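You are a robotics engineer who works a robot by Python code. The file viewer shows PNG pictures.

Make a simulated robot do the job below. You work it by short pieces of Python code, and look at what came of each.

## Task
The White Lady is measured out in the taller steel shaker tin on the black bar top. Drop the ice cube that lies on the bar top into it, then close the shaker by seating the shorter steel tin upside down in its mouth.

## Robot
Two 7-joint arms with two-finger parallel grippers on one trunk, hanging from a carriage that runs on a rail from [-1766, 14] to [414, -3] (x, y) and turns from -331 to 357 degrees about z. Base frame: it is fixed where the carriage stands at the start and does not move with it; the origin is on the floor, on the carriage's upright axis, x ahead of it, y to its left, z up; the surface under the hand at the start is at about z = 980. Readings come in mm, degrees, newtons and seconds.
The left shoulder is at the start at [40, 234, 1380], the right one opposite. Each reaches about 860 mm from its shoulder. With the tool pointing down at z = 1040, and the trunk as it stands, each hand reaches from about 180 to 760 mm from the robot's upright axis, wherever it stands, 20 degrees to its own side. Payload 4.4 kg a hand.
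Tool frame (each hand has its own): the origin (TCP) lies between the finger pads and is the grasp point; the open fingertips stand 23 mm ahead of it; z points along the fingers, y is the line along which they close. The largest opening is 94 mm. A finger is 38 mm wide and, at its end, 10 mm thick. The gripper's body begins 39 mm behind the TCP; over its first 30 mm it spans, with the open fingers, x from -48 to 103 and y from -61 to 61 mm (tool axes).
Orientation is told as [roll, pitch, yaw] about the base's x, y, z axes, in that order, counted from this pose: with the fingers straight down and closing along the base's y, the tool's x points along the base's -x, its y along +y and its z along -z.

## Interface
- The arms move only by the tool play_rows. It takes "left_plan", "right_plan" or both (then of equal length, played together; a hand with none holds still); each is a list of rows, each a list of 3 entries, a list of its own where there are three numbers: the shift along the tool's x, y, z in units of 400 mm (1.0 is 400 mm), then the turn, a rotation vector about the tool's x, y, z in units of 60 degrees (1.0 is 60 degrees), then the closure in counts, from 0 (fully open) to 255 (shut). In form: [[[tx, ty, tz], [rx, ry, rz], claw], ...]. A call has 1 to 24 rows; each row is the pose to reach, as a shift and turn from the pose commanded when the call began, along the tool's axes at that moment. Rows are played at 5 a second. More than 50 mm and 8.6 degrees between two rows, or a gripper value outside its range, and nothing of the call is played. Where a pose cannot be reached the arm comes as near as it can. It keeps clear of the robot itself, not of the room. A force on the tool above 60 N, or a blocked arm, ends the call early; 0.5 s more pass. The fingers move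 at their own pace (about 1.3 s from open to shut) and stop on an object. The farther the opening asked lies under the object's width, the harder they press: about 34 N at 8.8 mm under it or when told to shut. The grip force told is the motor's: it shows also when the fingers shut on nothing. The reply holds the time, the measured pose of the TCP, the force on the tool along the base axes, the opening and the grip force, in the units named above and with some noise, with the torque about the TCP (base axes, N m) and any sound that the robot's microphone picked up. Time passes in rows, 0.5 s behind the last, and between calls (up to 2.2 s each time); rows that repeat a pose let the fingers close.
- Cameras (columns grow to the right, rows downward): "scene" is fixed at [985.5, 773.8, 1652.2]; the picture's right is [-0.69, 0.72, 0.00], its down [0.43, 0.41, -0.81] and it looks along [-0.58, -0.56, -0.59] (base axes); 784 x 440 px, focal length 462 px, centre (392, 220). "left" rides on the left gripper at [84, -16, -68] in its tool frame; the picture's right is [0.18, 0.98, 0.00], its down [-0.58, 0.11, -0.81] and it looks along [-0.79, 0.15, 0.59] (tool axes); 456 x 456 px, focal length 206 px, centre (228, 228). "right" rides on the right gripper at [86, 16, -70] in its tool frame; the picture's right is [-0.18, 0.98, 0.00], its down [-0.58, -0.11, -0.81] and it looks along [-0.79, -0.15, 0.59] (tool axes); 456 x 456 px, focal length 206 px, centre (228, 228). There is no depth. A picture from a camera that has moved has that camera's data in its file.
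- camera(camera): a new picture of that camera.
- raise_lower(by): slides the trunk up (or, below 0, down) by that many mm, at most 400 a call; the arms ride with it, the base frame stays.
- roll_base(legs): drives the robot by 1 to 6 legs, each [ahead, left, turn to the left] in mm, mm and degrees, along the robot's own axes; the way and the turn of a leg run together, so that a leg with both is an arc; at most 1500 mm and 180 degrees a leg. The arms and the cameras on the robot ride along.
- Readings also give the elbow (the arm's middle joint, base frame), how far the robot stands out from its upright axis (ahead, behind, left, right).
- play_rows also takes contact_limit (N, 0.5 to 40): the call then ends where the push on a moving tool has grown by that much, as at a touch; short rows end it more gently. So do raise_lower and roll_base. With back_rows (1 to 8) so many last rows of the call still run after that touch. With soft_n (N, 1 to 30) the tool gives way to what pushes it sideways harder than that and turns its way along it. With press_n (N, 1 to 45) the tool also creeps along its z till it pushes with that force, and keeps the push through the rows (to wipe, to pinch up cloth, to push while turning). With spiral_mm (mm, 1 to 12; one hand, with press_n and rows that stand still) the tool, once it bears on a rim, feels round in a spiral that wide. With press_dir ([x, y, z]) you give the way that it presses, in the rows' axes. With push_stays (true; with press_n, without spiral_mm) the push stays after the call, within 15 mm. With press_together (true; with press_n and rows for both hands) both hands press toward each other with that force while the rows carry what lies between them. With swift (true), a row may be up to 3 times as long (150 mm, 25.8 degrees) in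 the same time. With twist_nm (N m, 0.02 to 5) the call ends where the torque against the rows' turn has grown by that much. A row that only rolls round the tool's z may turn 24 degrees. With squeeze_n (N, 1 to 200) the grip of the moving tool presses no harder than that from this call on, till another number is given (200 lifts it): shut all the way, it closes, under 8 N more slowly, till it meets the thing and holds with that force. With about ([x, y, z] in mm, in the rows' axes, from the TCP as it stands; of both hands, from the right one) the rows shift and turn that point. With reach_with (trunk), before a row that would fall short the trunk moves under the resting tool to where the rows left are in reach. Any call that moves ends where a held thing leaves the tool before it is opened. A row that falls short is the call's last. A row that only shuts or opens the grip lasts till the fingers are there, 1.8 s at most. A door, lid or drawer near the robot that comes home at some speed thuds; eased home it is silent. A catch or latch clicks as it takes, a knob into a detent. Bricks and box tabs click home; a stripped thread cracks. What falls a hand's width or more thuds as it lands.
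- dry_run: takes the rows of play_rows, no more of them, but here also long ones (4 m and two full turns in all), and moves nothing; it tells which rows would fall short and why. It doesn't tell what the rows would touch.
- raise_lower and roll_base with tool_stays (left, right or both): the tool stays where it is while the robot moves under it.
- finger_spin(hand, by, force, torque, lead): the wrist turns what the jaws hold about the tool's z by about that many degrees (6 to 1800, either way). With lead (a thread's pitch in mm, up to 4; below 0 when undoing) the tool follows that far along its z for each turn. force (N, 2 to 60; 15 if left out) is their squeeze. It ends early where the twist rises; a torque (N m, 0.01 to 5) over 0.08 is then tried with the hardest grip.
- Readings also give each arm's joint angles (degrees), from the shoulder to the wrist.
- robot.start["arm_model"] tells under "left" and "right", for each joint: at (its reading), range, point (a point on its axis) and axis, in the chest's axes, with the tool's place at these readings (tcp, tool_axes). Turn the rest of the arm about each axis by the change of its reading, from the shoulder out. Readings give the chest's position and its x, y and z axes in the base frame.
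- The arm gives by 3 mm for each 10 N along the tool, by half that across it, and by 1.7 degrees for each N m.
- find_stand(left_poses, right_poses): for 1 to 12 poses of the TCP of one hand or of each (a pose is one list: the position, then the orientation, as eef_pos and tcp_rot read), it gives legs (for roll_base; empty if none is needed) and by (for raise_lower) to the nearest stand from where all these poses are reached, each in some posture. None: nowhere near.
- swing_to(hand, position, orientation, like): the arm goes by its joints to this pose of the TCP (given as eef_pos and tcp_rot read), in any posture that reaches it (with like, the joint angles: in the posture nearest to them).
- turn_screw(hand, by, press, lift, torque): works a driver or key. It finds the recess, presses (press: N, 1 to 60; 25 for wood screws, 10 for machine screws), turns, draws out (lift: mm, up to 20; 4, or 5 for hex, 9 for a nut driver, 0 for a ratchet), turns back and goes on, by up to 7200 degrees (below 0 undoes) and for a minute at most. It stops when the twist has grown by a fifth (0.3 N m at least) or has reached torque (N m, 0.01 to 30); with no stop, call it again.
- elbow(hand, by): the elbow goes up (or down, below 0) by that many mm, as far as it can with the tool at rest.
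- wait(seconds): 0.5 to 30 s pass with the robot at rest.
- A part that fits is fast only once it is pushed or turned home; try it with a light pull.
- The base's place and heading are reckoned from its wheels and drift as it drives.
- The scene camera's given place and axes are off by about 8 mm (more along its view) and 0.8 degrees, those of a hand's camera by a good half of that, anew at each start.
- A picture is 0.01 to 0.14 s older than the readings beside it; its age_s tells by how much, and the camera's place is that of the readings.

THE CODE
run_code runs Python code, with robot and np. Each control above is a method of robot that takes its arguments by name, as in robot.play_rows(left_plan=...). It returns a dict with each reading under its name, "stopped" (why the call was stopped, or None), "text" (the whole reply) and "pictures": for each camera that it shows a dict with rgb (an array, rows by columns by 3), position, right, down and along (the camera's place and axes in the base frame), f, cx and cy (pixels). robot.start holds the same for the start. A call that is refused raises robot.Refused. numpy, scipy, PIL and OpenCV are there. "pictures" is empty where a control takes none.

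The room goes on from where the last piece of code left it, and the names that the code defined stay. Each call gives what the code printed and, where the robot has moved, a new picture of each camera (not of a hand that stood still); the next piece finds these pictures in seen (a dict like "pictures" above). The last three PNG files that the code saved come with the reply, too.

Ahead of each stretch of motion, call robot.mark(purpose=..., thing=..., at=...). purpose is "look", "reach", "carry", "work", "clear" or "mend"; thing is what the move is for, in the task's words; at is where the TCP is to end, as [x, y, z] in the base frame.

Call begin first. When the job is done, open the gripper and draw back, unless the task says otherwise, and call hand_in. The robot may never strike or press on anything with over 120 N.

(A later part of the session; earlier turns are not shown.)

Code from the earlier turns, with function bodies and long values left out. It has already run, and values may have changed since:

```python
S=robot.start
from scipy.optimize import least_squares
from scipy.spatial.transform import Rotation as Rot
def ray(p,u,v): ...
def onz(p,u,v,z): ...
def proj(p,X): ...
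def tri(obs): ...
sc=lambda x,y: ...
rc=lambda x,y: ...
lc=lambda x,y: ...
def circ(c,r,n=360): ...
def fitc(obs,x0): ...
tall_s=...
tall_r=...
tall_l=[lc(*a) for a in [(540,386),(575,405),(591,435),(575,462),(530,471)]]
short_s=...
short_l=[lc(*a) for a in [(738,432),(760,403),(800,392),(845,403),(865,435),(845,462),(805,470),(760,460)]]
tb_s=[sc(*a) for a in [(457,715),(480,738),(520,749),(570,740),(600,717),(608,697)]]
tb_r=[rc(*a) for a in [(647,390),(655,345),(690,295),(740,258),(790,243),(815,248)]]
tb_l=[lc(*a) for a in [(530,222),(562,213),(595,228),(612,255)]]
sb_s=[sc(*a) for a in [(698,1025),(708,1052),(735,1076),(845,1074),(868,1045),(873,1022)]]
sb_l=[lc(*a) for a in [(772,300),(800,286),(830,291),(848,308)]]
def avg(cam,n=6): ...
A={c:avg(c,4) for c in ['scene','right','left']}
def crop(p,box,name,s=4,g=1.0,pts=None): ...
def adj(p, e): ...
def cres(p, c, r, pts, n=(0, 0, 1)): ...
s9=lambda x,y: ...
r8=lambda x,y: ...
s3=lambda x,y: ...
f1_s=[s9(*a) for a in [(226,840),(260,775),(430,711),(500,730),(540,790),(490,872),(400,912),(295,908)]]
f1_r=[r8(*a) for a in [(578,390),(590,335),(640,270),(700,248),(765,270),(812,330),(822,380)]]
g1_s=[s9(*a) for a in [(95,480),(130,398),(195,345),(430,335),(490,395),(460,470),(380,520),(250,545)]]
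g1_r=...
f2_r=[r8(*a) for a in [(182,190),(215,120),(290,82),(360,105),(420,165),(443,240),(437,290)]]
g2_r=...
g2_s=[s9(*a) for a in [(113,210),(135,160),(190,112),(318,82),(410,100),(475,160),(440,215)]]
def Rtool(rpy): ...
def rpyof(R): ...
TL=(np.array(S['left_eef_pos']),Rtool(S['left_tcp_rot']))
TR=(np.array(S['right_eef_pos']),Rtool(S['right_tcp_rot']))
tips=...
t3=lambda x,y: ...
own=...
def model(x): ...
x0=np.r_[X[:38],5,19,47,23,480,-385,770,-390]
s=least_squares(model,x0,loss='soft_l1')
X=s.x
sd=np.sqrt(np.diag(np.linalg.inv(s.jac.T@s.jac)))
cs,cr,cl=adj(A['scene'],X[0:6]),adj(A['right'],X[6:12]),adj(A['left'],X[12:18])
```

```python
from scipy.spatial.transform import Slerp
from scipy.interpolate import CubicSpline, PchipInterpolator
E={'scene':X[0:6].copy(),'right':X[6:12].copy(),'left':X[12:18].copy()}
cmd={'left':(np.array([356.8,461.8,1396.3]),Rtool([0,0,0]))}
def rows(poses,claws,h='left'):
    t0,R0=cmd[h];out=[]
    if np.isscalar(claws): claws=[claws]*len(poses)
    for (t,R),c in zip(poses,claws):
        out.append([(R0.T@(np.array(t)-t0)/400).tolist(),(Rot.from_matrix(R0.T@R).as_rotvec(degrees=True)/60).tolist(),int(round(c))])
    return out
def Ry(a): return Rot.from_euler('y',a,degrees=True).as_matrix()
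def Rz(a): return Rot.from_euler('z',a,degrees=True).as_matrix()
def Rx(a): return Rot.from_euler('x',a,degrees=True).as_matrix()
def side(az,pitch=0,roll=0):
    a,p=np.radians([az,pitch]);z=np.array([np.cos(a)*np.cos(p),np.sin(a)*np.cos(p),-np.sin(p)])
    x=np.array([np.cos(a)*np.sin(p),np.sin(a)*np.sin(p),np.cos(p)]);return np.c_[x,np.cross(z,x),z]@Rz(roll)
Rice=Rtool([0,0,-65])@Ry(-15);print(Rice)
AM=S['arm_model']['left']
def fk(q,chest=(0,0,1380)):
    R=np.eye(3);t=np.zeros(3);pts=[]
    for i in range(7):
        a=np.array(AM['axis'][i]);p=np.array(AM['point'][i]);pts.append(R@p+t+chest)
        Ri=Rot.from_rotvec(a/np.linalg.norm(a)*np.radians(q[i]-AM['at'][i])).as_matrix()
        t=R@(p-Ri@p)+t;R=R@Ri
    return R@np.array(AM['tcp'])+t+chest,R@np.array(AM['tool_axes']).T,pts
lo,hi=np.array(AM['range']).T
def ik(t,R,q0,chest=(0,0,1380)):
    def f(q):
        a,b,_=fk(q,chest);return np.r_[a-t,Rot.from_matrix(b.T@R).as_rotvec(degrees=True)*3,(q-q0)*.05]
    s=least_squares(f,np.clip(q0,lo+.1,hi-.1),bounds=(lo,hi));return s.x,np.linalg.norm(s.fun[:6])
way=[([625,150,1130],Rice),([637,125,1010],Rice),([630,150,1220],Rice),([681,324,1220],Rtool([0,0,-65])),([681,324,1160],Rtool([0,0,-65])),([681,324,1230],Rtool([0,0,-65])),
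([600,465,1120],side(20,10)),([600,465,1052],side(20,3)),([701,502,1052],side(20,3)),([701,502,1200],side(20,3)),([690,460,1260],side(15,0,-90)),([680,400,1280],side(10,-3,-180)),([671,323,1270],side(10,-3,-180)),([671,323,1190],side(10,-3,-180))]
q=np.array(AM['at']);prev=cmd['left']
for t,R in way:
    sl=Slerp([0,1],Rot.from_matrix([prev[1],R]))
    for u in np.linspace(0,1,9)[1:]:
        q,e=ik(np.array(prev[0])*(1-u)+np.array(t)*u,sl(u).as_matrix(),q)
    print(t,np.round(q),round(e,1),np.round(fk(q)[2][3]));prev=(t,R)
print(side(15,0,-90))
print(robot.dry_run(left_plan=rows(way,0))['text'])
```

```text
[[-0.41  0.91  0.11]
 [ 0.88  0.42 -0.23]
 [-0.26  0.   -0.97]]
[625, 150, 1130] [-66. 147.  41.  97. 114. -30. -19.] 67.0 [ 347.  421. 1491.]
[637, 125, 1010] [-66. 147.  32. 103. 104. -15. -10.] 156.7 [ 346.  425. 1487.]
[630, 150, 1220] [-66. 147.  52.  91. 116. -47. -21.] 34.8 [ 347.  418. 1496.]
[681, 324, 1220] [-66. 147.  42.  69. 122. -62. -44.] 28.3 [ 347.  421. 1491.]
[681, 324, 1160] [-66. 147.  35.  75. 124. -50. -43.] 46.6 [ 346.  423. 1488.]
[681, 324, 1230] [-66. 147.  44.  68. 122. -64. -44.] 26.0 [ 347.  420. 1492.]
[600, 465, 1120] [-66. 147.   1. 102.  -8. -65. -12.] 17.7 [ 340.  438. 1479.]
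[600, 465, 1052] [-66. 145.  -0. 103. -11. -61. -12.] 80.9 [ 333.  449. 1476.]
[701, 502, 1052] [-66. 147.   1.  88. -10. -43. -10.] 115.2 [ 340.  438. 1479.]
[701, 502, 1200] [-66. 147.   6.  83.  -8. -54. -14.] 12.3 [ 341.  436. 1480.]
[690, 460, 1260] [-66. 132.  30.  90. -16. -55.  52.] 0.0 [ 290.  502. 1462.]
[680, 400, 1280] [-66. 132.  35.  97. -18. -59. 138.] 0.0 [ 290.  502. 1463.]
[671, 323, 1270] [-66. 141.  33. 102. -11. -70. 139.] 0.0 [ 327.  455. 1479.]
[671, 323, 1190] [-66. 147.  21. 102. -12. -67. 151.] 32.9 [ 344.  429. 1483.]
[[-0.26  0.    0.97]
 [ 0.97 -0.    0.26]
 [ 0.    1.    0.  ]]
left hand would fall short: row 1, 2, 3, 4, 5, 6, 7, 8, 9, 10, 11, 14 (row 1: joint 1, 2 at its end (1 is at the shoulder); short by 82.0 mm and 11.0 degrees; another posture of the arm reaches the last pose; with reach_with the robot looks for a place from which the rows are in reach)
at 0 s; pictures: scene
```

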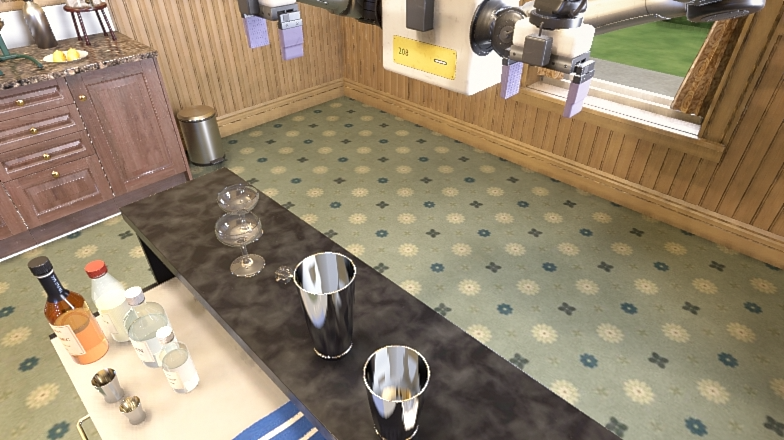

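```python
def chain(q,way,verbose=True,chest=(0,0,1380)):
    prev=fk(q,chest)[:2];worst=0
    for t,R in way:
        sl=Slerp([0,1],Rot.from_matrix([prev[1],R]))
        for u in np.linspace(0,1,9)[1:]:
            q,e=ik(np.array(prev[0])*(1-u)+np.array(t)*u,sl(u).as_matrix(),q,chest);worst=max(worst,e)
        if verbose: print(t,np.round(q),round(e,1),np.round(fk(q,chest)[2][3]))
        prev=(t,R)
    return worst
rng=np.random.default_rng(0);sols=[]
for i in range(40):
    q,e=ik(np.array(way[0][0]),way[0][1],rng.uniform(lo,hi))
    q,e=ik(np.array(way[0][0]),way[0][1],q)
    if e<1: sols.append(q)
q0=np.array(AM['at'])
sols.sort(key=lambda q:np.linalg.norm(q-q0))
for q in sols: print(np.round(q),np.round(fk(q)[2][3]))
chain(sols[0],way)
for u in np.linspace(0,1,11): print(fk(q0*(1-u)+sols[0]*u)[0],fk(q0*(1-u)+sols[0]*u)[1][:,2])
```

```text
[ 55.  23. -45.  80.  58. -96. -26.] [ 343.  359. 1196.]
[ 64.  29. -62.  80.  71. -86. -21.] [ 354.  391. 1245.]
[  51.   18.  -36.   80.   51. -101.  -30.] [ 338.  336. 1174.]
[ 76.  32. -83.  80.  83. -74. -18.] [ 365.  407. 1305.]
[  46.    9.  -20.   80.   35. -110.  -39.] [ 328.  282. 1144.]
[  44.    2.  -11.   80.   24. -113.  -46.] [ 324.  244. 1134.]
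[ 47. -21.  22.  80. 162. 115. 104.] [ 317.  111. 1158.]
[ 111.   17. -147.   80.  -41.   36.  144.] [ 388.  327. 1486.]
[ 111.   17. -147.   80.  -41.   36.  144.] [ 388.  327. 1486.]
[ 81.  32. -91.  80. -92.  69. 162.] [ 369.  408. 1330.]
[  46.    8.  -18.   80. -147.  111.  139.] [ 327.  274. 1141.]
[  44.   -1.   -6.   80. -162.  115.  129.] [ 321.  222. 1131.]
[  44.   -1.   -6.   80. -162.  115.  129.] [ 321.  222. 1131.]
[625, 150, 1130] [ 55.  23. -45.  80.  58. -96. -26.] 0.0 [ 343.  359. 1196.]
[637, 125, 1010] [ 50.  17. -49.  66.  52. -82. -33.] 0.0 [ 333.  321. 1161.]
[630, 150, 1220] [  63.   22.  -42.   81.   62. -104.  -23.] 0.0 [ 367.  355. 1239.]
[681, 324, 1220] [  73.   28.  -48.   56.   58. -107.  -48.] 0.0 [ 372.  392. 1300.]
[681, 324, 1160] [  68.   28.  -49.   55.   57. -102.  -49.] 0.0 [ 365.  390. 1273.]
[681, 324, 1230] [  74.   28.  -48.   56.   58. -108.  -48.] 0.0 [ 373.  392. 1306.]
[600, 465, 1120] [ 54.  66. -82.  99. -22. -55. -71.] 0.0 [ 191.  563. 1277.]
[600, 465, 1052] [ 47.  59. -83.  88. -40. -58. -56.] 0.0 [ 203.  540. 1234.]
[701, 502, 1052] [ 54.  47. -82.  60. -44. -41. -49.] 0.0 [ 267.  488. 1220.]
[701, 502, 1200] [ 66.  58. -82.  80. -21. -43. -72.] 0.0 [ 246.  536. 1294.]
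[690, 460, 1260] [ 51.  57. -52.  90. -16. -41.  -5.] 0.0 [ 228.  533. 1251.]
[680, 400, 1280] [ 33.  38. -18.  97.  -9. -38.  48.] 0.0 [ 231.  456. 1144.]
[671, 323, 1270] [ 32.  30. -20. 102. -17. -45.  48.] 0.0 [ 242.  410. 1117.]
[671, 323, 1190] [ 25.  25. -17.  96. -28. -35.  54.] 0.0 [ 213.  385. 1082.]
[ 356.8  461.8 1396.3] [ 0.  0. -1.]
[ 371.09  493.24 1363.42] [ 0.05 -0.08 -1.  ]
[ 389.67  511.92 1322.71] [ 0.09 -0.15 -0.98]
[ 413.63  515.51 1277.78] [ 0.11 -0.21 -0.97]
[ 442.96  502.8  1232.74] [ 0.12 -0.26 -0.96]
[ 476.54  473.77 1191.62] [ 0.12 -0.3  -0.95]
[ 512.33  429.54 1157.9 ] [ 0.1  -0.33 -0.94]
[ 547.71  372.16 1134.07] [ 0.09 -0.33 -0.94]
[ 579.91  304.38 1121.49] [ 0.08 -0.32 -0.94]
[ 606.36  229.29 1120.38] [ 0.08 -0.29 -0.95]
[ 625.  150. 1130.] [ 0.11 -0.23 -0.97]
at 0 s; pictures: none, as the robot has not moved
```

```python
t1=np.array([614,174,1228.])
q1,e=ik(t1,Rice,np.array([66,28,-55,80,68,-95,-22.]));print(q1,e)
zmin=min(fk(q0*(1-u)+q1*u)[0][2] for u in np.linspace(0,1,21));print(zmin)
assert zmin>1205
robot.mark(purpose='reach',thing='ice cube',at=[638,123,1012])
r=robot.swing_to(hand='left',position=t1.tolist(),orientation=rpyof(Rice).tolist(),like=q1.tolist())
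print(r['text']);print(rpyof(Rice))
cmd['left']=(t1,Rice)
```

```text
[ 67.52  30.49 -52.16  85.69  72.41 -98.73 -19.5 ] 0.006711936911213157
1202.819433801141
Traceback (most recent call last):
  File "code9", line 5, in <module>
    assert zmin>1205
           ^^^^^^^^^
AssertionError
at 0 s; pictures: none, as the robot has not moved
```

```python
t1=np.array([612,177,1243.])
q1,e=ik(t1,Rice,np.array([70,30,-58,82,74,-95,-20.]));print(q1,e)
robot.mark(purpose='reach',thing='ice cube',at=[638,123,1012])
r=robot.swing_to(hand='left',position=t1.tolist(),orientation=rpyof(Rice).tolist(),like=q1.tolist())
print(r['text']);print(rpyof(Rice))
cmd['left']=(t1,Rice)
```

```text
[ 71.19  32.38 -56.16  86.17  76.38 -97.19 -18.25] 0.0048380841213892765
clock: 3.4
left_eef_pos: [612.1, 175.5, 1243.1]
left_tcp_rot: [0.0, -15.0, -65.3]
left_force: [0.0, 0.7, -0.3]
left_torque: [0.01, 0.01, 0.0]
left_gripper_width: 94.2
left_finger_force: 0.0
left_joint angles: [70.6, 32.0, -55.2, 86.2, 75.8, -97.8, -18.7]
left_elbow: [353.4, 411.4, 1286.8]
right_eef_pos: [530.7, 33.8, 1424.8]
right_tcp_rot: [0.1, 0.0, -0.1]
right_force: [-0.6, 0.3, 0.6]
right_torque: [0.01, 0.02, -0.03]
right_gripper_width: 94.2
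right_finger_force: 0.0
right_joint angles: [104.7, 6.7, -77.2, 74.3, -79.3, 107.6, -109.0]
right_elbow: [400.2, -249.0, 1479.9]
trunk travel left (down, up): [-517.0, 253.0]
robot x, y, heading: [-3.2, -0.8, 0.1]
stands out: [676.0, 94.0, 496.0, 322.0]
chest position: [0.6, -0.3, 1379.8]
chest axes: [[1.0, 0.0001, 0.0001], [-0.0001, 1.0, 0.0], [-0.0001, 0.0, 1.0]]
[  0. -15. -65.]
at 3 s; pictures: scene, left
```

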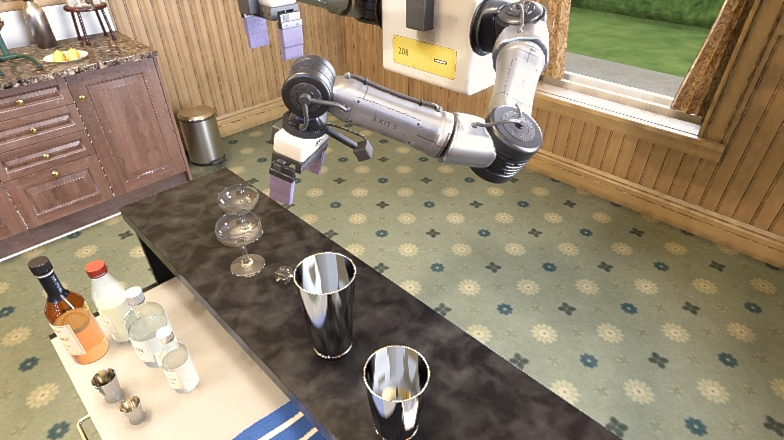

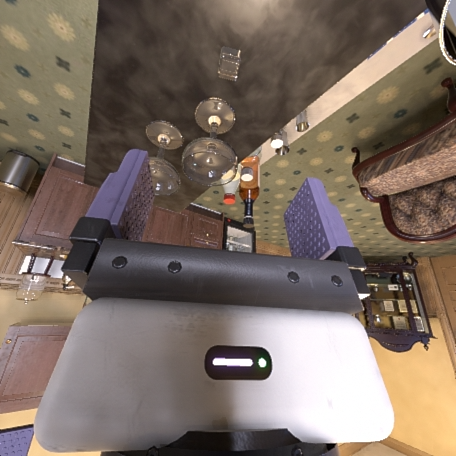

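```python
B1={'left':avg('left',3),'scene':avg('scene',3),'right':avg('right',2)};B1['pose']=(np.array(r['left_eef_pos']),Rtool(r['left_tcp_rot']))
c1=adj(B1['left'],E['left'])
def cube(c,yaw,a,n=8):
    V=np.array([[i,j,k] for i in(-1,1) for j in(-1,1) for k in(-1,1)])*a/2;out=[]
    for i in range(8):
        for j in range(i):
            if abs(np.linalg.norm(V[i]-V[j])-a)<1e-6: out+=[V[i]*(1-u)+V[j]*u for u in np.linspace(0,1,n)]
    return np.array(out)@Rz(yaw).T+c
pts=np.r_[proj(c1,cube([639.3,119.5,994],25,24)),proj(c1,circ([*X[29:31],984],35.4,40)),proj(c1,circ([*X[29:31],X[33]],42,40))]
crop(c1,(170,30,290,190),'a.png',7,0.8,pts)
crop(B1['scene'],(250,40,400,220),'b.png',6,0.8)
crop(B1['right'],(228,0,456,228),'c.png',4,0.8)
```

```text
at 3 s; pictures: a.png, b.png, c.png
```

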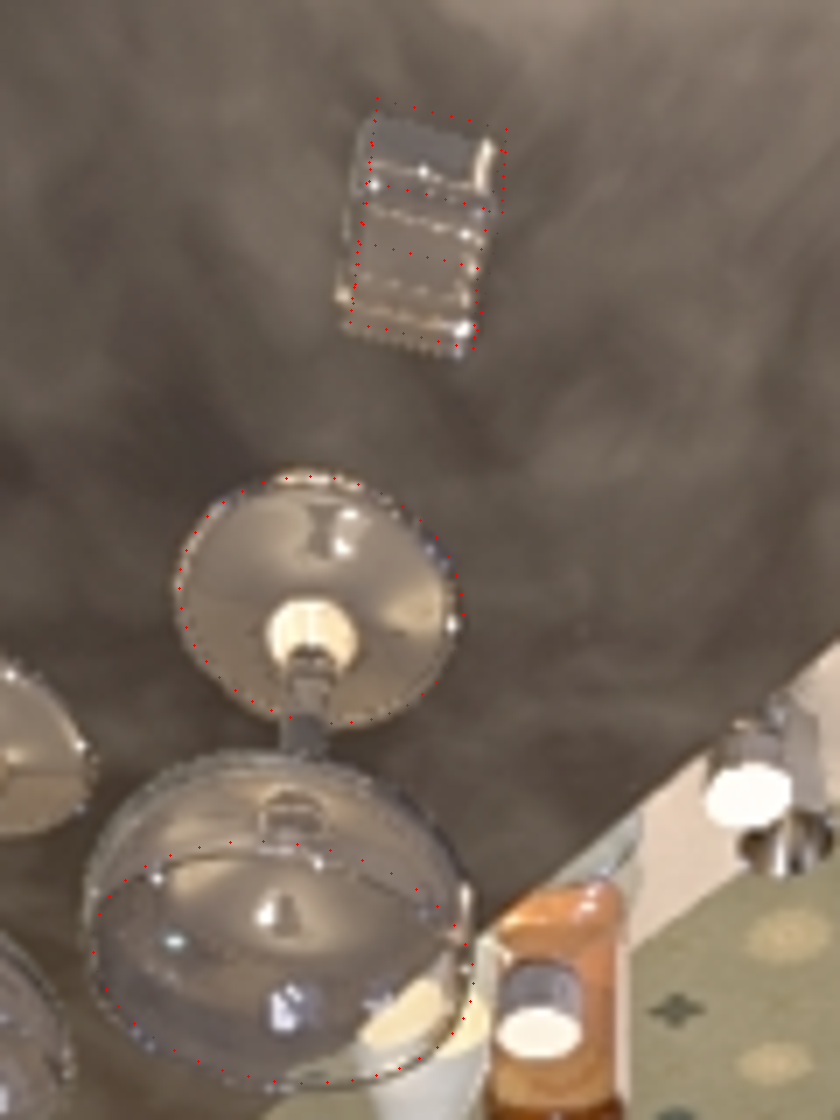

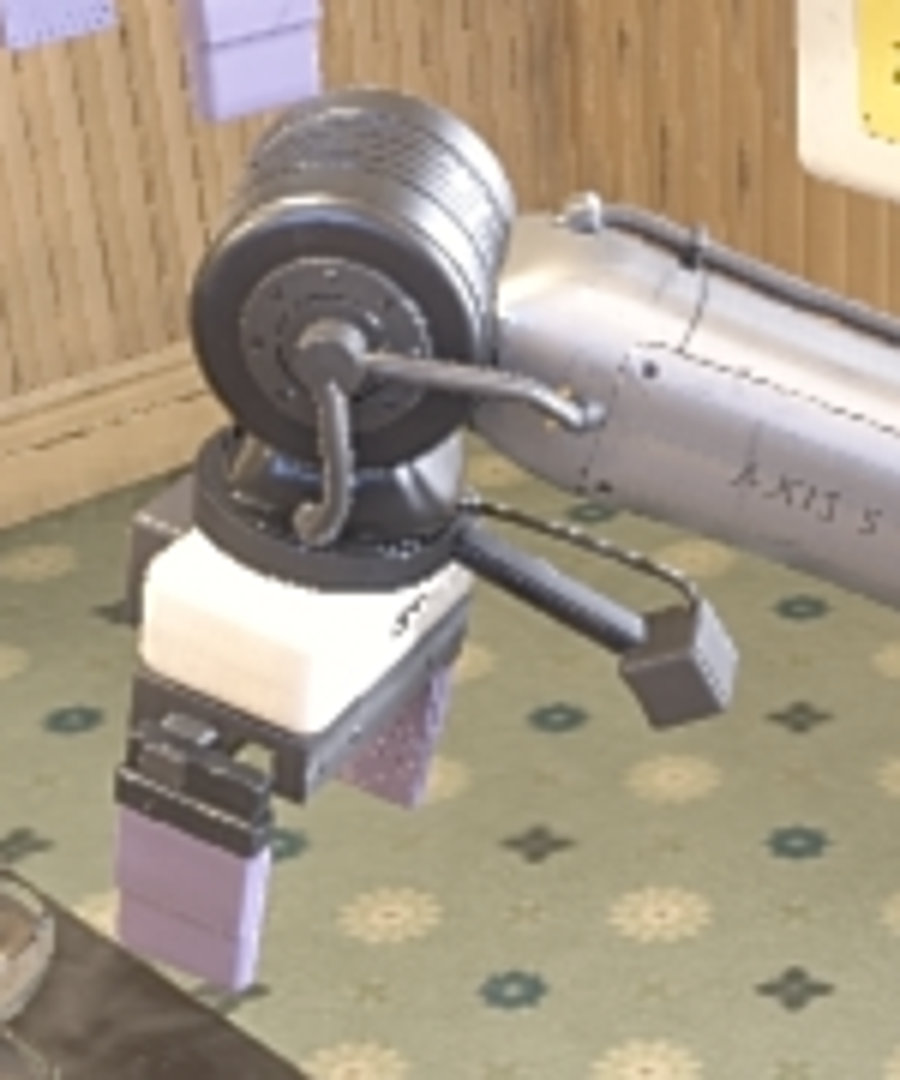

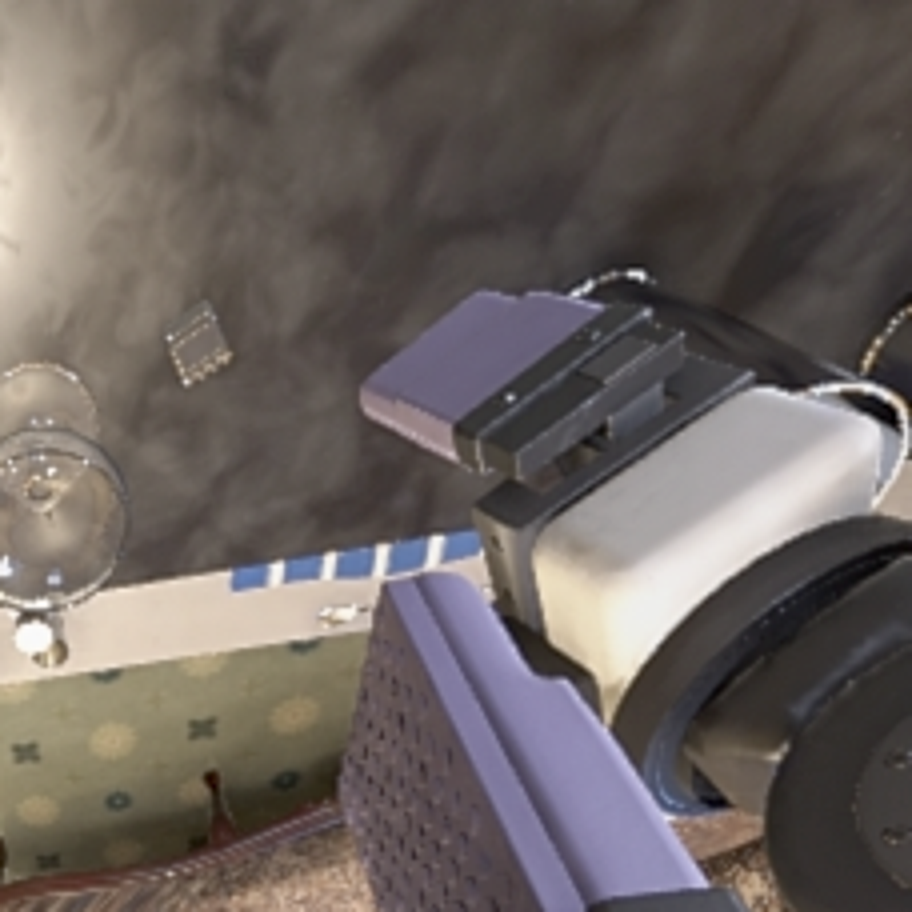

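```python
ice=onz(c1,170+419/7,30+235/7,994);print(ice)
def meas(r,h='left'): return np.array(r[h+'_eef_pos']),Rtool(r[h+'_tcp_rot'])
def show(r):
    print({k:r[k] for k in ['stopped','clock','left_eef_pos','left_tcp_rot','left_force','left_torque','left_gripper_width','left_finger_force','left_joint angles','left_elbow','chest position']})
    for l in r['text'].split('\n'):
        if not l.startswith(('left_','right_','chest','trunk','robot x','stands','clock')): print(l)
def ease(n): 
    u=np.linspace(0,1,n+1)[1:];return u*u*(3-2*u)
def line(t,R,n,start=None):
    t0,R0=start or cmd['left'];sl=Slerp([0,1],Rot.from_matrix([R0,R]))
    return [(t0*(1-u)+np.array(t)*u,sl(u).as_matrix()) for u in ease(n)]
def play(poses,claws,**kw):
    r=robot.play_rows(left_plan=rows(poses,claws),**kw);show(r)
    cmd['left']=(np.array(poses[-1][0],float),poses[-1][1]) if not r['stopped'] else meas(r)
    return r
tg=np.array([ice[0],ice[1],998])-Rice[:,2]*15;print(tg)
robot.mark(purpose='reach',thing='ice cube',at=tg.tolist())
ps=line(tg,Rice,11)
r=play(ps,np.minimum(np.arange(1,12)*18,106))
```

```text
[638.94 117.6  994.  ]
[ 637.3   121.12 1012.49]
{'stopped': None, 'clock': 6.0, 'left_eef_pos': [635.7, 121.9, 1011.9], 'left_tcp_rot': [-0.2, -15.1, -64.7], 'left_force': [0.6, -0.7, -0.2], 'left_torque': [-0.01, 0.0, -0.02], 'left_gripper_width': 54.5, 'left_finger_force': 0.0, 'left_joint angles': [55.8, 20.5, -61.8, 66.4, 62.4, -76.1, -27.6], 'left_elbow': [347.8, 342.1, 1192.3], 'chest position': [0.4, -0.3, 1379.7]}
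left joints allow a turn about the tool's z of: [150.0, -240.0]
at 6 s; pictures: scene, left
```

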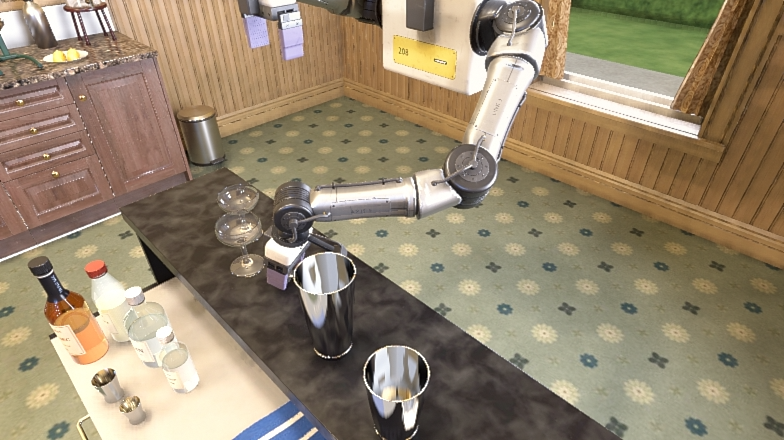

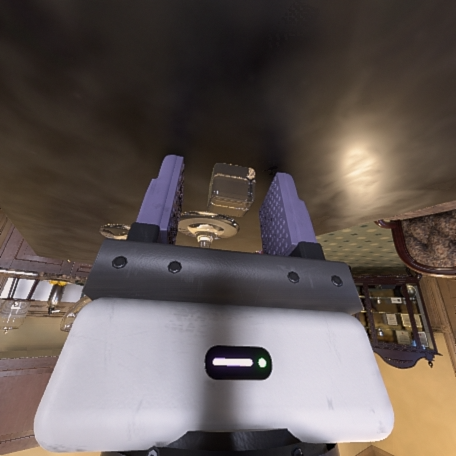

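```python
B2={'left':avg('left',2),'scene':avg('scene',2),'right':avg('right',2),'pose':meas(r)}
c2=adj(B2['left'],E['left'])
crop(c2,(140,130,320,260),'a.png',6,0.7,proj(c2,cube([*ice[:2],994],25,24)))
r=play([cmd['left']],255,squeeze_n=12)
```

```text
{'stopped': None, 'clock': 8.4, 'left_eef_pos': [636.9, 122.3, 1011.2], 'left_tcp_rot': [-0.2, -15.1, -64.8], 'left_force': [-0.1, -0.5, -0.1], 'left_torque': [0.01, -0.01, -0.05], 'left_gripper_width': 26.8, 'left_finger_force': 9.9, 'left_joint angles': [55.9, 20.5, -61.8, 66.3, 62.4, -76.1, -27.7], 'left_elbow': [347.8, 342.1, 1192.3], 'chest position': [0.5, -0.3, 1379.8]}
left joints allow a turn about the tool's z of: [150.0, -240.0]
at 8 s; pictures: scene, left, a.png
```

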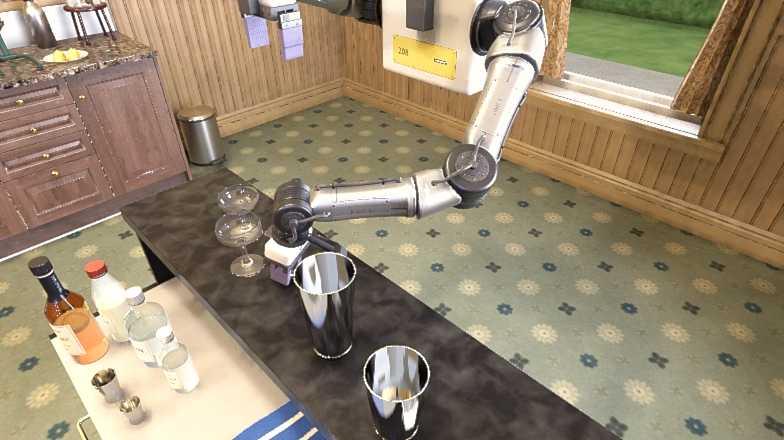

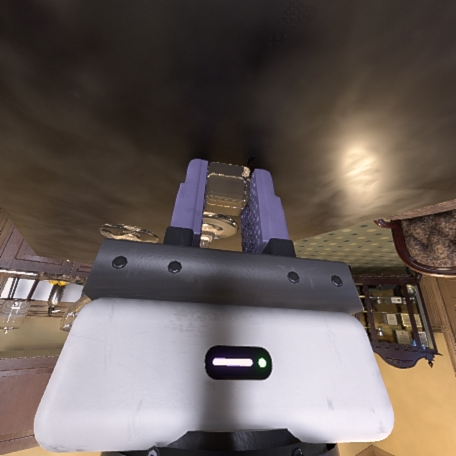

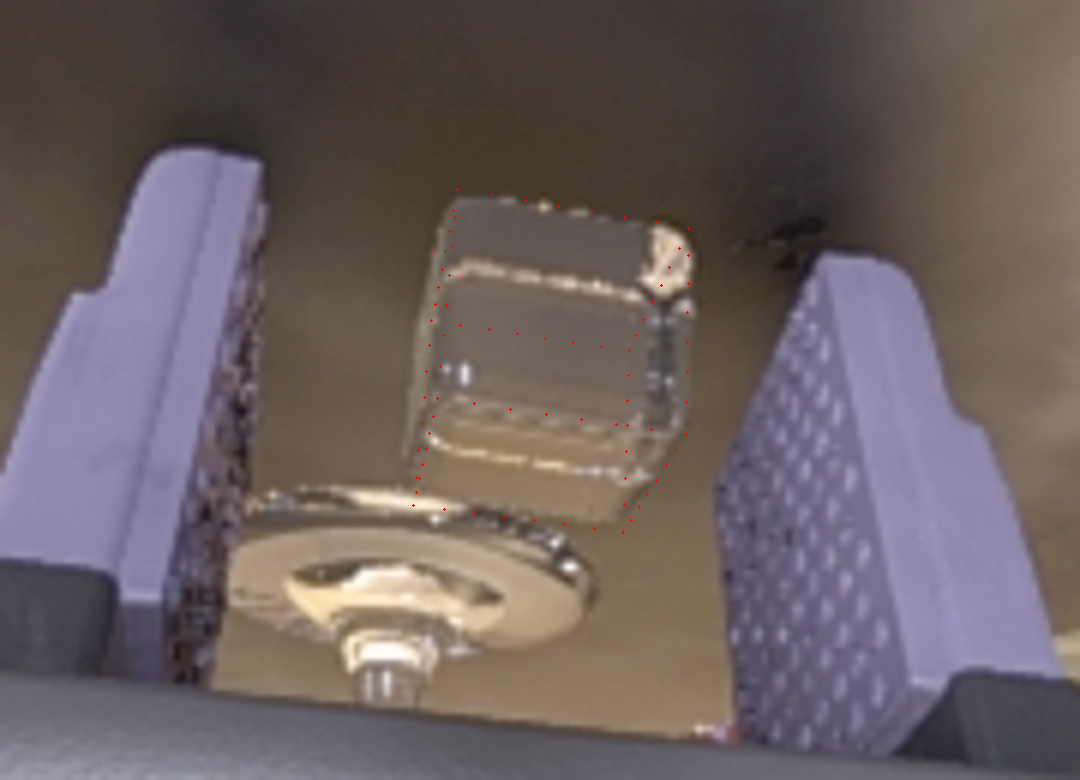

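```python
from scipy.ndimage import gaussian_filter1d
def curve(vias,step=36,ang=7.0,smooth=22,start=None,ramp=2.5):
    W=[start or cmd['left']]+[(np.array(t,float),R) for t,R in vias]
    d=[max(np.linalg.norm(b[0]-a[0]),Rot.from_matrix(a[1].T@b[1]).magnitude()*57.3*step/ang,1e-3) for a,b in zip(W,W[1:])]
    s=np.r_[0,np.cumsum(d)];g=np.arange(-3*smooth,s[-1]+3*smooth+1);gc=np.clip(g,0,s[-1])
    Tt=np.array([np.interp(gc,s,[w[0][k] for w in W]) for k in range(3)]).T
    Q=Slerp(s,Rot.from_matrix([w[1] for w in W]))(gc).as_quat()
    for i in range(1,len(Q)):
        if Q[i]@Q[i-1]<0:Q[i]*=-1
    Tt=gaussian_filter1d(Tt,smooth,axis=0,mode='nearest',truncate=3);Rq=Rot.from_quat(gaussian_filter1d(Q,smooth,axis=0,mode='nearest',truncate=3))
    dl=np.maximum(np.linalg.norm(np.diff(Tt,axis=0),axis=1),(Rq[:-1].inv()*Rq[1:]).magnitude()*57.3*step/ang);L=np.r_[0,np.cumsum(dl)]
    n=2
    while True:
        k=np.arange(n)+.5;v=np.minimum(1,np.minimum(k,n-k)/ramp)
        if v.sum()*step>=L[-1]:break
        n+=1
    idx=np.searchsorted(L,np.cumsum(v)/v.sum()*L[-1]).clip(0,len(L)-1)
    out=[(Tt[i],Rq[int(i)].as_matrix()) for i in idx];out[-1]=W[-1];return out
tall=X[19:22].copy()
Rd=Rtool([0,0,-65])@Ry(-4)
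td=np.array([tall[0],tall[1],1143])-Rd[:,2]*19
ps=curve([([624,150,1130],Rice),([630,200,1228],Rice),([td[0],td[1],1232],Rd),(td,Rd)],smooth=18)
for t,R in ps: print(t,rpyof(R))
d=robot.dry_run(left_plan=rows(ps,255));print(d['text'])
if 'fall short' not in d['text'] or 'no row' in d['text'].lower():
    robot.mark(purpose='carry',thing='ice cube',at=td.tolist())
    r=play(ps,255)
```

```text
[ 636.52  122.81 1019.36] [  0. -15. -65.]
[ 634.3   127.64 1039.02] [  0. -15. -65.]
[ 630.75  135.35 1070.41] [  0. -15. -65.]
[ 627.1   143.51 1103.19] [  0. -15. -65.]
[ 625.07  153.43 1134.32] [  0. -15. -65.]
[ 626.15  167.83 1164.92] [  0. -15. -65.]
[ 627.96  182.83 1194.2 ] [ -0.   -14.99 -65.  ]
[ 631.89  202.06 1220.96] [  0.  -14.5 -65. ]
[ 642.84  231.66 1228.86] [  0.   -12.22 -65.  ]
[ 655.54  263.08 1230.01] [  0.    -9.47 -65.  ]
[ 667.86  293.5  1230.82] [  0.    -6.81 -65.  ]
[ 679.21  321.55 1220.98] [  0.    -4.35 -65.  ]
[ 680.82  325.52 1188.  ] [ -0.  -4. -65.]
[ 680.83  325.54 1168.34] [ -0.  -4. -65.]
[ 680.83  325.54 1161.95] [  0.  -4. -65.]
every row is in reach
{'stopped': None, 'clock': 11.8, 'left_eef_pos': [680.5, 325.3, 1161.1], 'left_tcp_rot': [-0.2, -4.0, -65.0], 'left_force': [0.8, -0.9, 0.6], 'left_torque': [0.03, 0.0, 0.02], 'left_gripper_width': 26.7, 'left_finger_force': 10.3, 'left_joint angles': [72.0, 32.3, -59.9, 56.4, 69.0, -95.1, -46.2], 'left_elbow': [362.6, 412.0, 1294.0], 'chest position': [0.1, 0.2, 1378.7]}
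left joints allow a turn about the tool's z of: [120.0, -260.0]
at 12 s; pictures: scene, left
```

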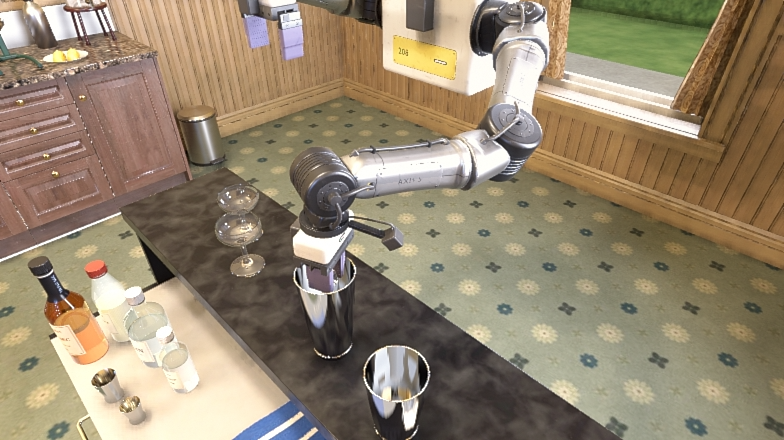

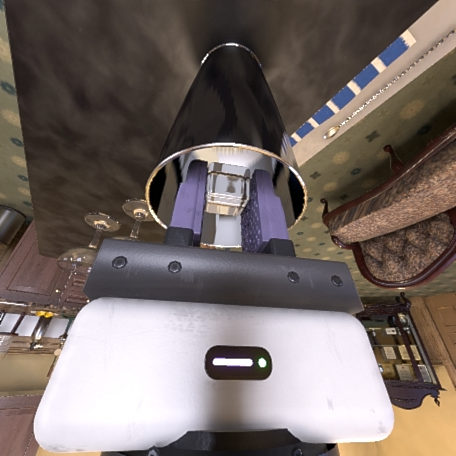

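```python
B3={'left':avg('left',3),'scene':avg('scene',2),'right':avg('right',2),'pose':meas(r)}
c3=adj(B3['left'],E['left'])
crop(c3,(130,25,330,265),'a.png',5,0.8,np.r_[proj(c3,circ(tall,X[22],60)),proj(c3,circ([*tall[:2],X[18]+X[38]],X[23],40))])
robot.mark(purpose='clear',thing='ice cube',at=td.tolist())
r=play([cmd['left']],150)
```

```text
{'stopped': None, 'clock': 12.5, 'left_eef_pos': [680.5, 325.3, 1161.2], 'left_tcp_rot': [-0.1, -4.0, -65.0], 'left_force': [0.1, 1.5, 0.0], 'left_torque': [-0.02, -0.02, 0.03], 'left_gripper_width': 38.8, 'left_finger_force': 0.1, 'left_joint angles': [72.0, 32.3, -59.9, 56.5, 69.0, -95.1, -46.2], 'left_elbow': [362.6, 412.0, 1294.0], 'chest position': [0.2, 0.2, 1378.7]}
left joints allow a turn about the tool's z of: [120.0, -260.0]
heard: thud
at 13 s; pictures: scene, left, a.png
```

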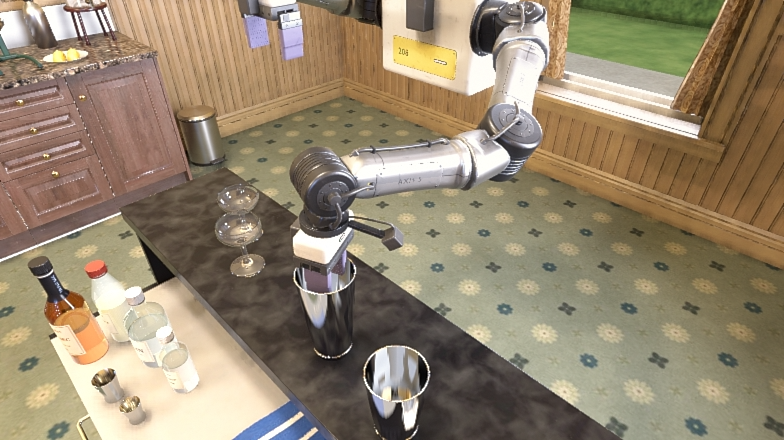

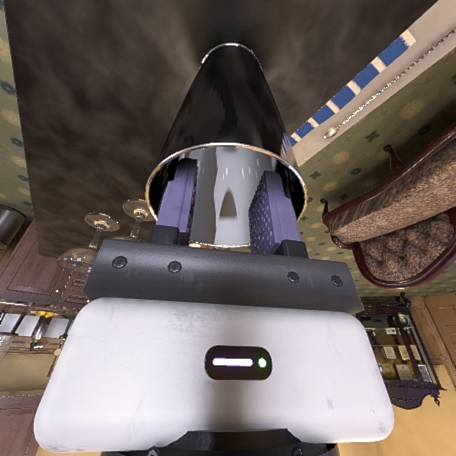

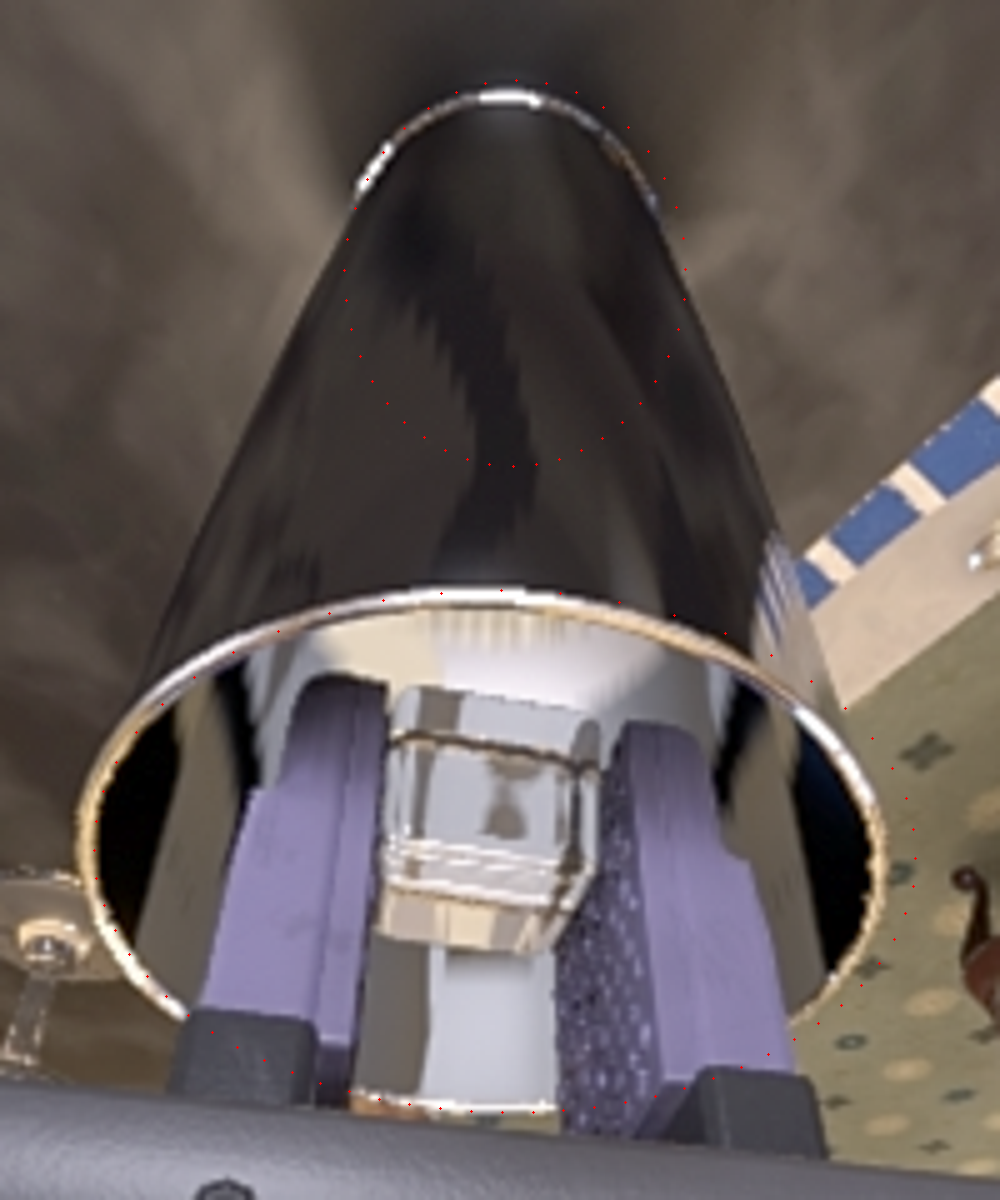

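```python
def box(x,y,z,n=5): return np.array([[a,b,c] for a in np.linspace(*x,n) for b in np.linspace(*y,n) for c in np.linspace(*z,n)])
def gpts(w): 
    sph=np.array([[np.cos(a)*np.cos(b),np.sin(a)*np.cos(b),np.sin(b)] for a in np.linspace(0,6.28,17) for b in np.linspace(-1.57,1.57,9)])
    return {'fing':np.r_[box((-19,19),(w/2,w/2+14),(-39,23)),box((-19,19),(-w/2-14,-w/2),(-39,23))],'body':np.r_[box((-27,27),(-61,61),(-100,-39),9),box((-48,-27),(-20,20),(-80,-39))],'cam':box((72,105),(-32,0),(-90,-55)),'wrist':sph*62+[0,0,-162]}
short=X[24:27].copy()
def dcone(Pw,c,rt,rb=32):
    z=np.clip(Pw[:,2],982,c[2]);rr=rb+(rt-rb)*(z-982)/(c[2]-982);dr=np.linalg.norm(Pw[:,:2]-c[:2],axis=1)-rr
    return np.where(Pw[:,2]>c[2],np.hypot(np.maximum(dr,0),Pw[:,2]-c[2]),np.abs(dr)).min()
def clear(ps,ws):
    for (t,R),w in zip(ps,ws):
        Pw=np.concatenate(list(gpts(w).values()))@R.T+t
        print(t,'tall %.0f short %.0f bar %.0f'%(dcone(Pw,tall,47),dcone(Pw,short,44.5),Pw[:,2].min()-982))
Rs=side(16,6)
tgs=np.array([short[0],short[1],1044])-Rs[:,2]*7
tpre=tgs-np.array([np.cos(np.radians(16)),np.sin(np.radians(16)),0])*85+[0,0,35]
Rm=Slerp([0,1],Rot.from_matrix([Rd,Rs]))(0.7).as_matrix()
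ps=curve([(td+[0,0,62],Rd),([610,440,1200],Rm),(tpre,Rs)],step=38,ang=8,smooth=16)
cl_=[150,150,150]+list(np.maximum(150-20*np.arange(1,len(ps)-2),0))
clear(ps+[(tgs,Rs)],[94*(1-c/255) for c in cl_]+[94]);print(len(ps))
Rf=side(10,-6,-180)
rest=[(tgs,Rs),(tgs+[0,0,120],Rs),([690,450,1270],side(13,0,-90)),([673,322,1270],Rf),([673,322,1190],Rf)]
print(robot.dry_run(left_plan=rows(ps[1::2]+rest,0))['text'])
```

```text
[ 680.83  325.54 1169.34] tall 2 short 111 bar 163
[ 680.81  325.57 1191.05] tall 9 short 119 bar 185
[ 678.01  330.1  1221.54] tall 38 short 133 bar 215
[ 671.75  340.22 1220.88] tall 35 short 127 bar 211
[ 665.58  350.19 1218.8 ] tall 29 short 123 bar 205
[ 659.24  360.43 1216.65] tall 25 short 119 bar 199
[ 653.07  370.4  1214.57] tall 26 short 117 bar 193
[ 646.9   380.37 1212.48] tall 36 short 115 bar 187
[ 640.56  390.62 1210.33] tall 39 short 110 bar 182
[ 634.39  400.59 1208.25] tall 39 short 106 bar 177
[ 628.05  410.83 1206.1 ] tall 40 short 102 bar 174
[ 621.88  420.8  1204.02] tall 42 short 97 bar 173
[ 615.73  430.77 1201.88] tall 43 short 93 bar 173
[ 611.39  440.62 1194.61] tall 41 short 86 bar 168
[ 612.82  449.09 1173.05] tall 34 short 71 bar 150
[ 615.38  457.33 1148.62] tall 39 short 58 bar 130
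[ 618.   465.8 1123.5] tall 49 short 47 bar 102
[ 620.55  474.   1099.2 ] tall 58 short 39 bar 75
[ 622.08  478.94 1084.55] tall 62 short 39 bar 59
[ 622.58  480.57 1079.73] tall 64 short 39 bar 53
[ 704.29  503.99 1044.73] tall 65 short 2 bar 18
20
every row is in reach
at 14 s; pictures: scene
```

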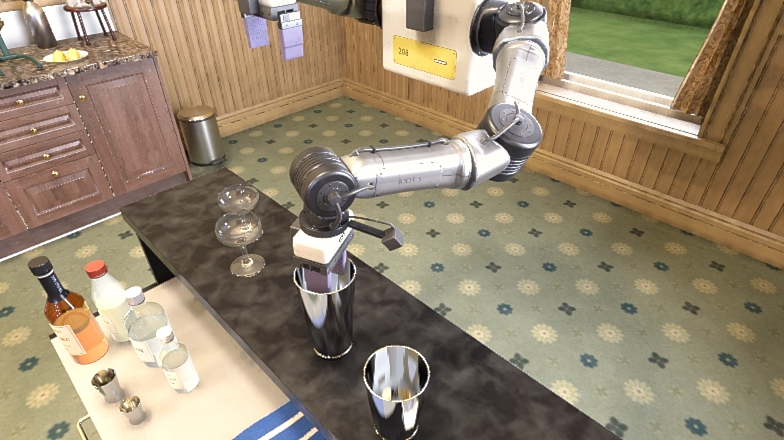

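```python
robot.mark(purpose='reach',thing='shorter steel tin',at=tgs.tolist())
r=play(ps,cl_)
B4={'left':avg('left',3),'scene':avg('scene',3),'right':avg('right',2),'pose':meas(r)}
c4=adj(B4['left'],E['left'])
crop(c4,(90,0,400,260),'a.png',4,0.8,np.r_[proj(c4,circ(short,X[27],60)),proj(c4,circ([*short[:2],X[18]+X[38]],X[28],40))])
```

```text
{'stopped': None, 'clock': 18.1, 'left_eef_pos': [622.0, 481.3, 1080.9], 'left_tcp_rot': [-0.2, 83.6, -164.3], 'left_force': [0.0, -0.9, -0.2], 'left_torque': [-0.02, 0.01, 0.04], 'left_gripper_width': 93.5, 'left_finger_force': 0.0, 'left_joint angles': [57.6, 61.7, -91.3, 87.4, -34.9, -49.3, -55.2], 'left_elbow': [212.5, 550.2, 1267.0], 'chest position': [0.6, 0.2, 1380.1]}
left joints allow a turn about the tool's z of: [140.0, -360.0]
at 18 s; pictures: scene, left, a.png
```

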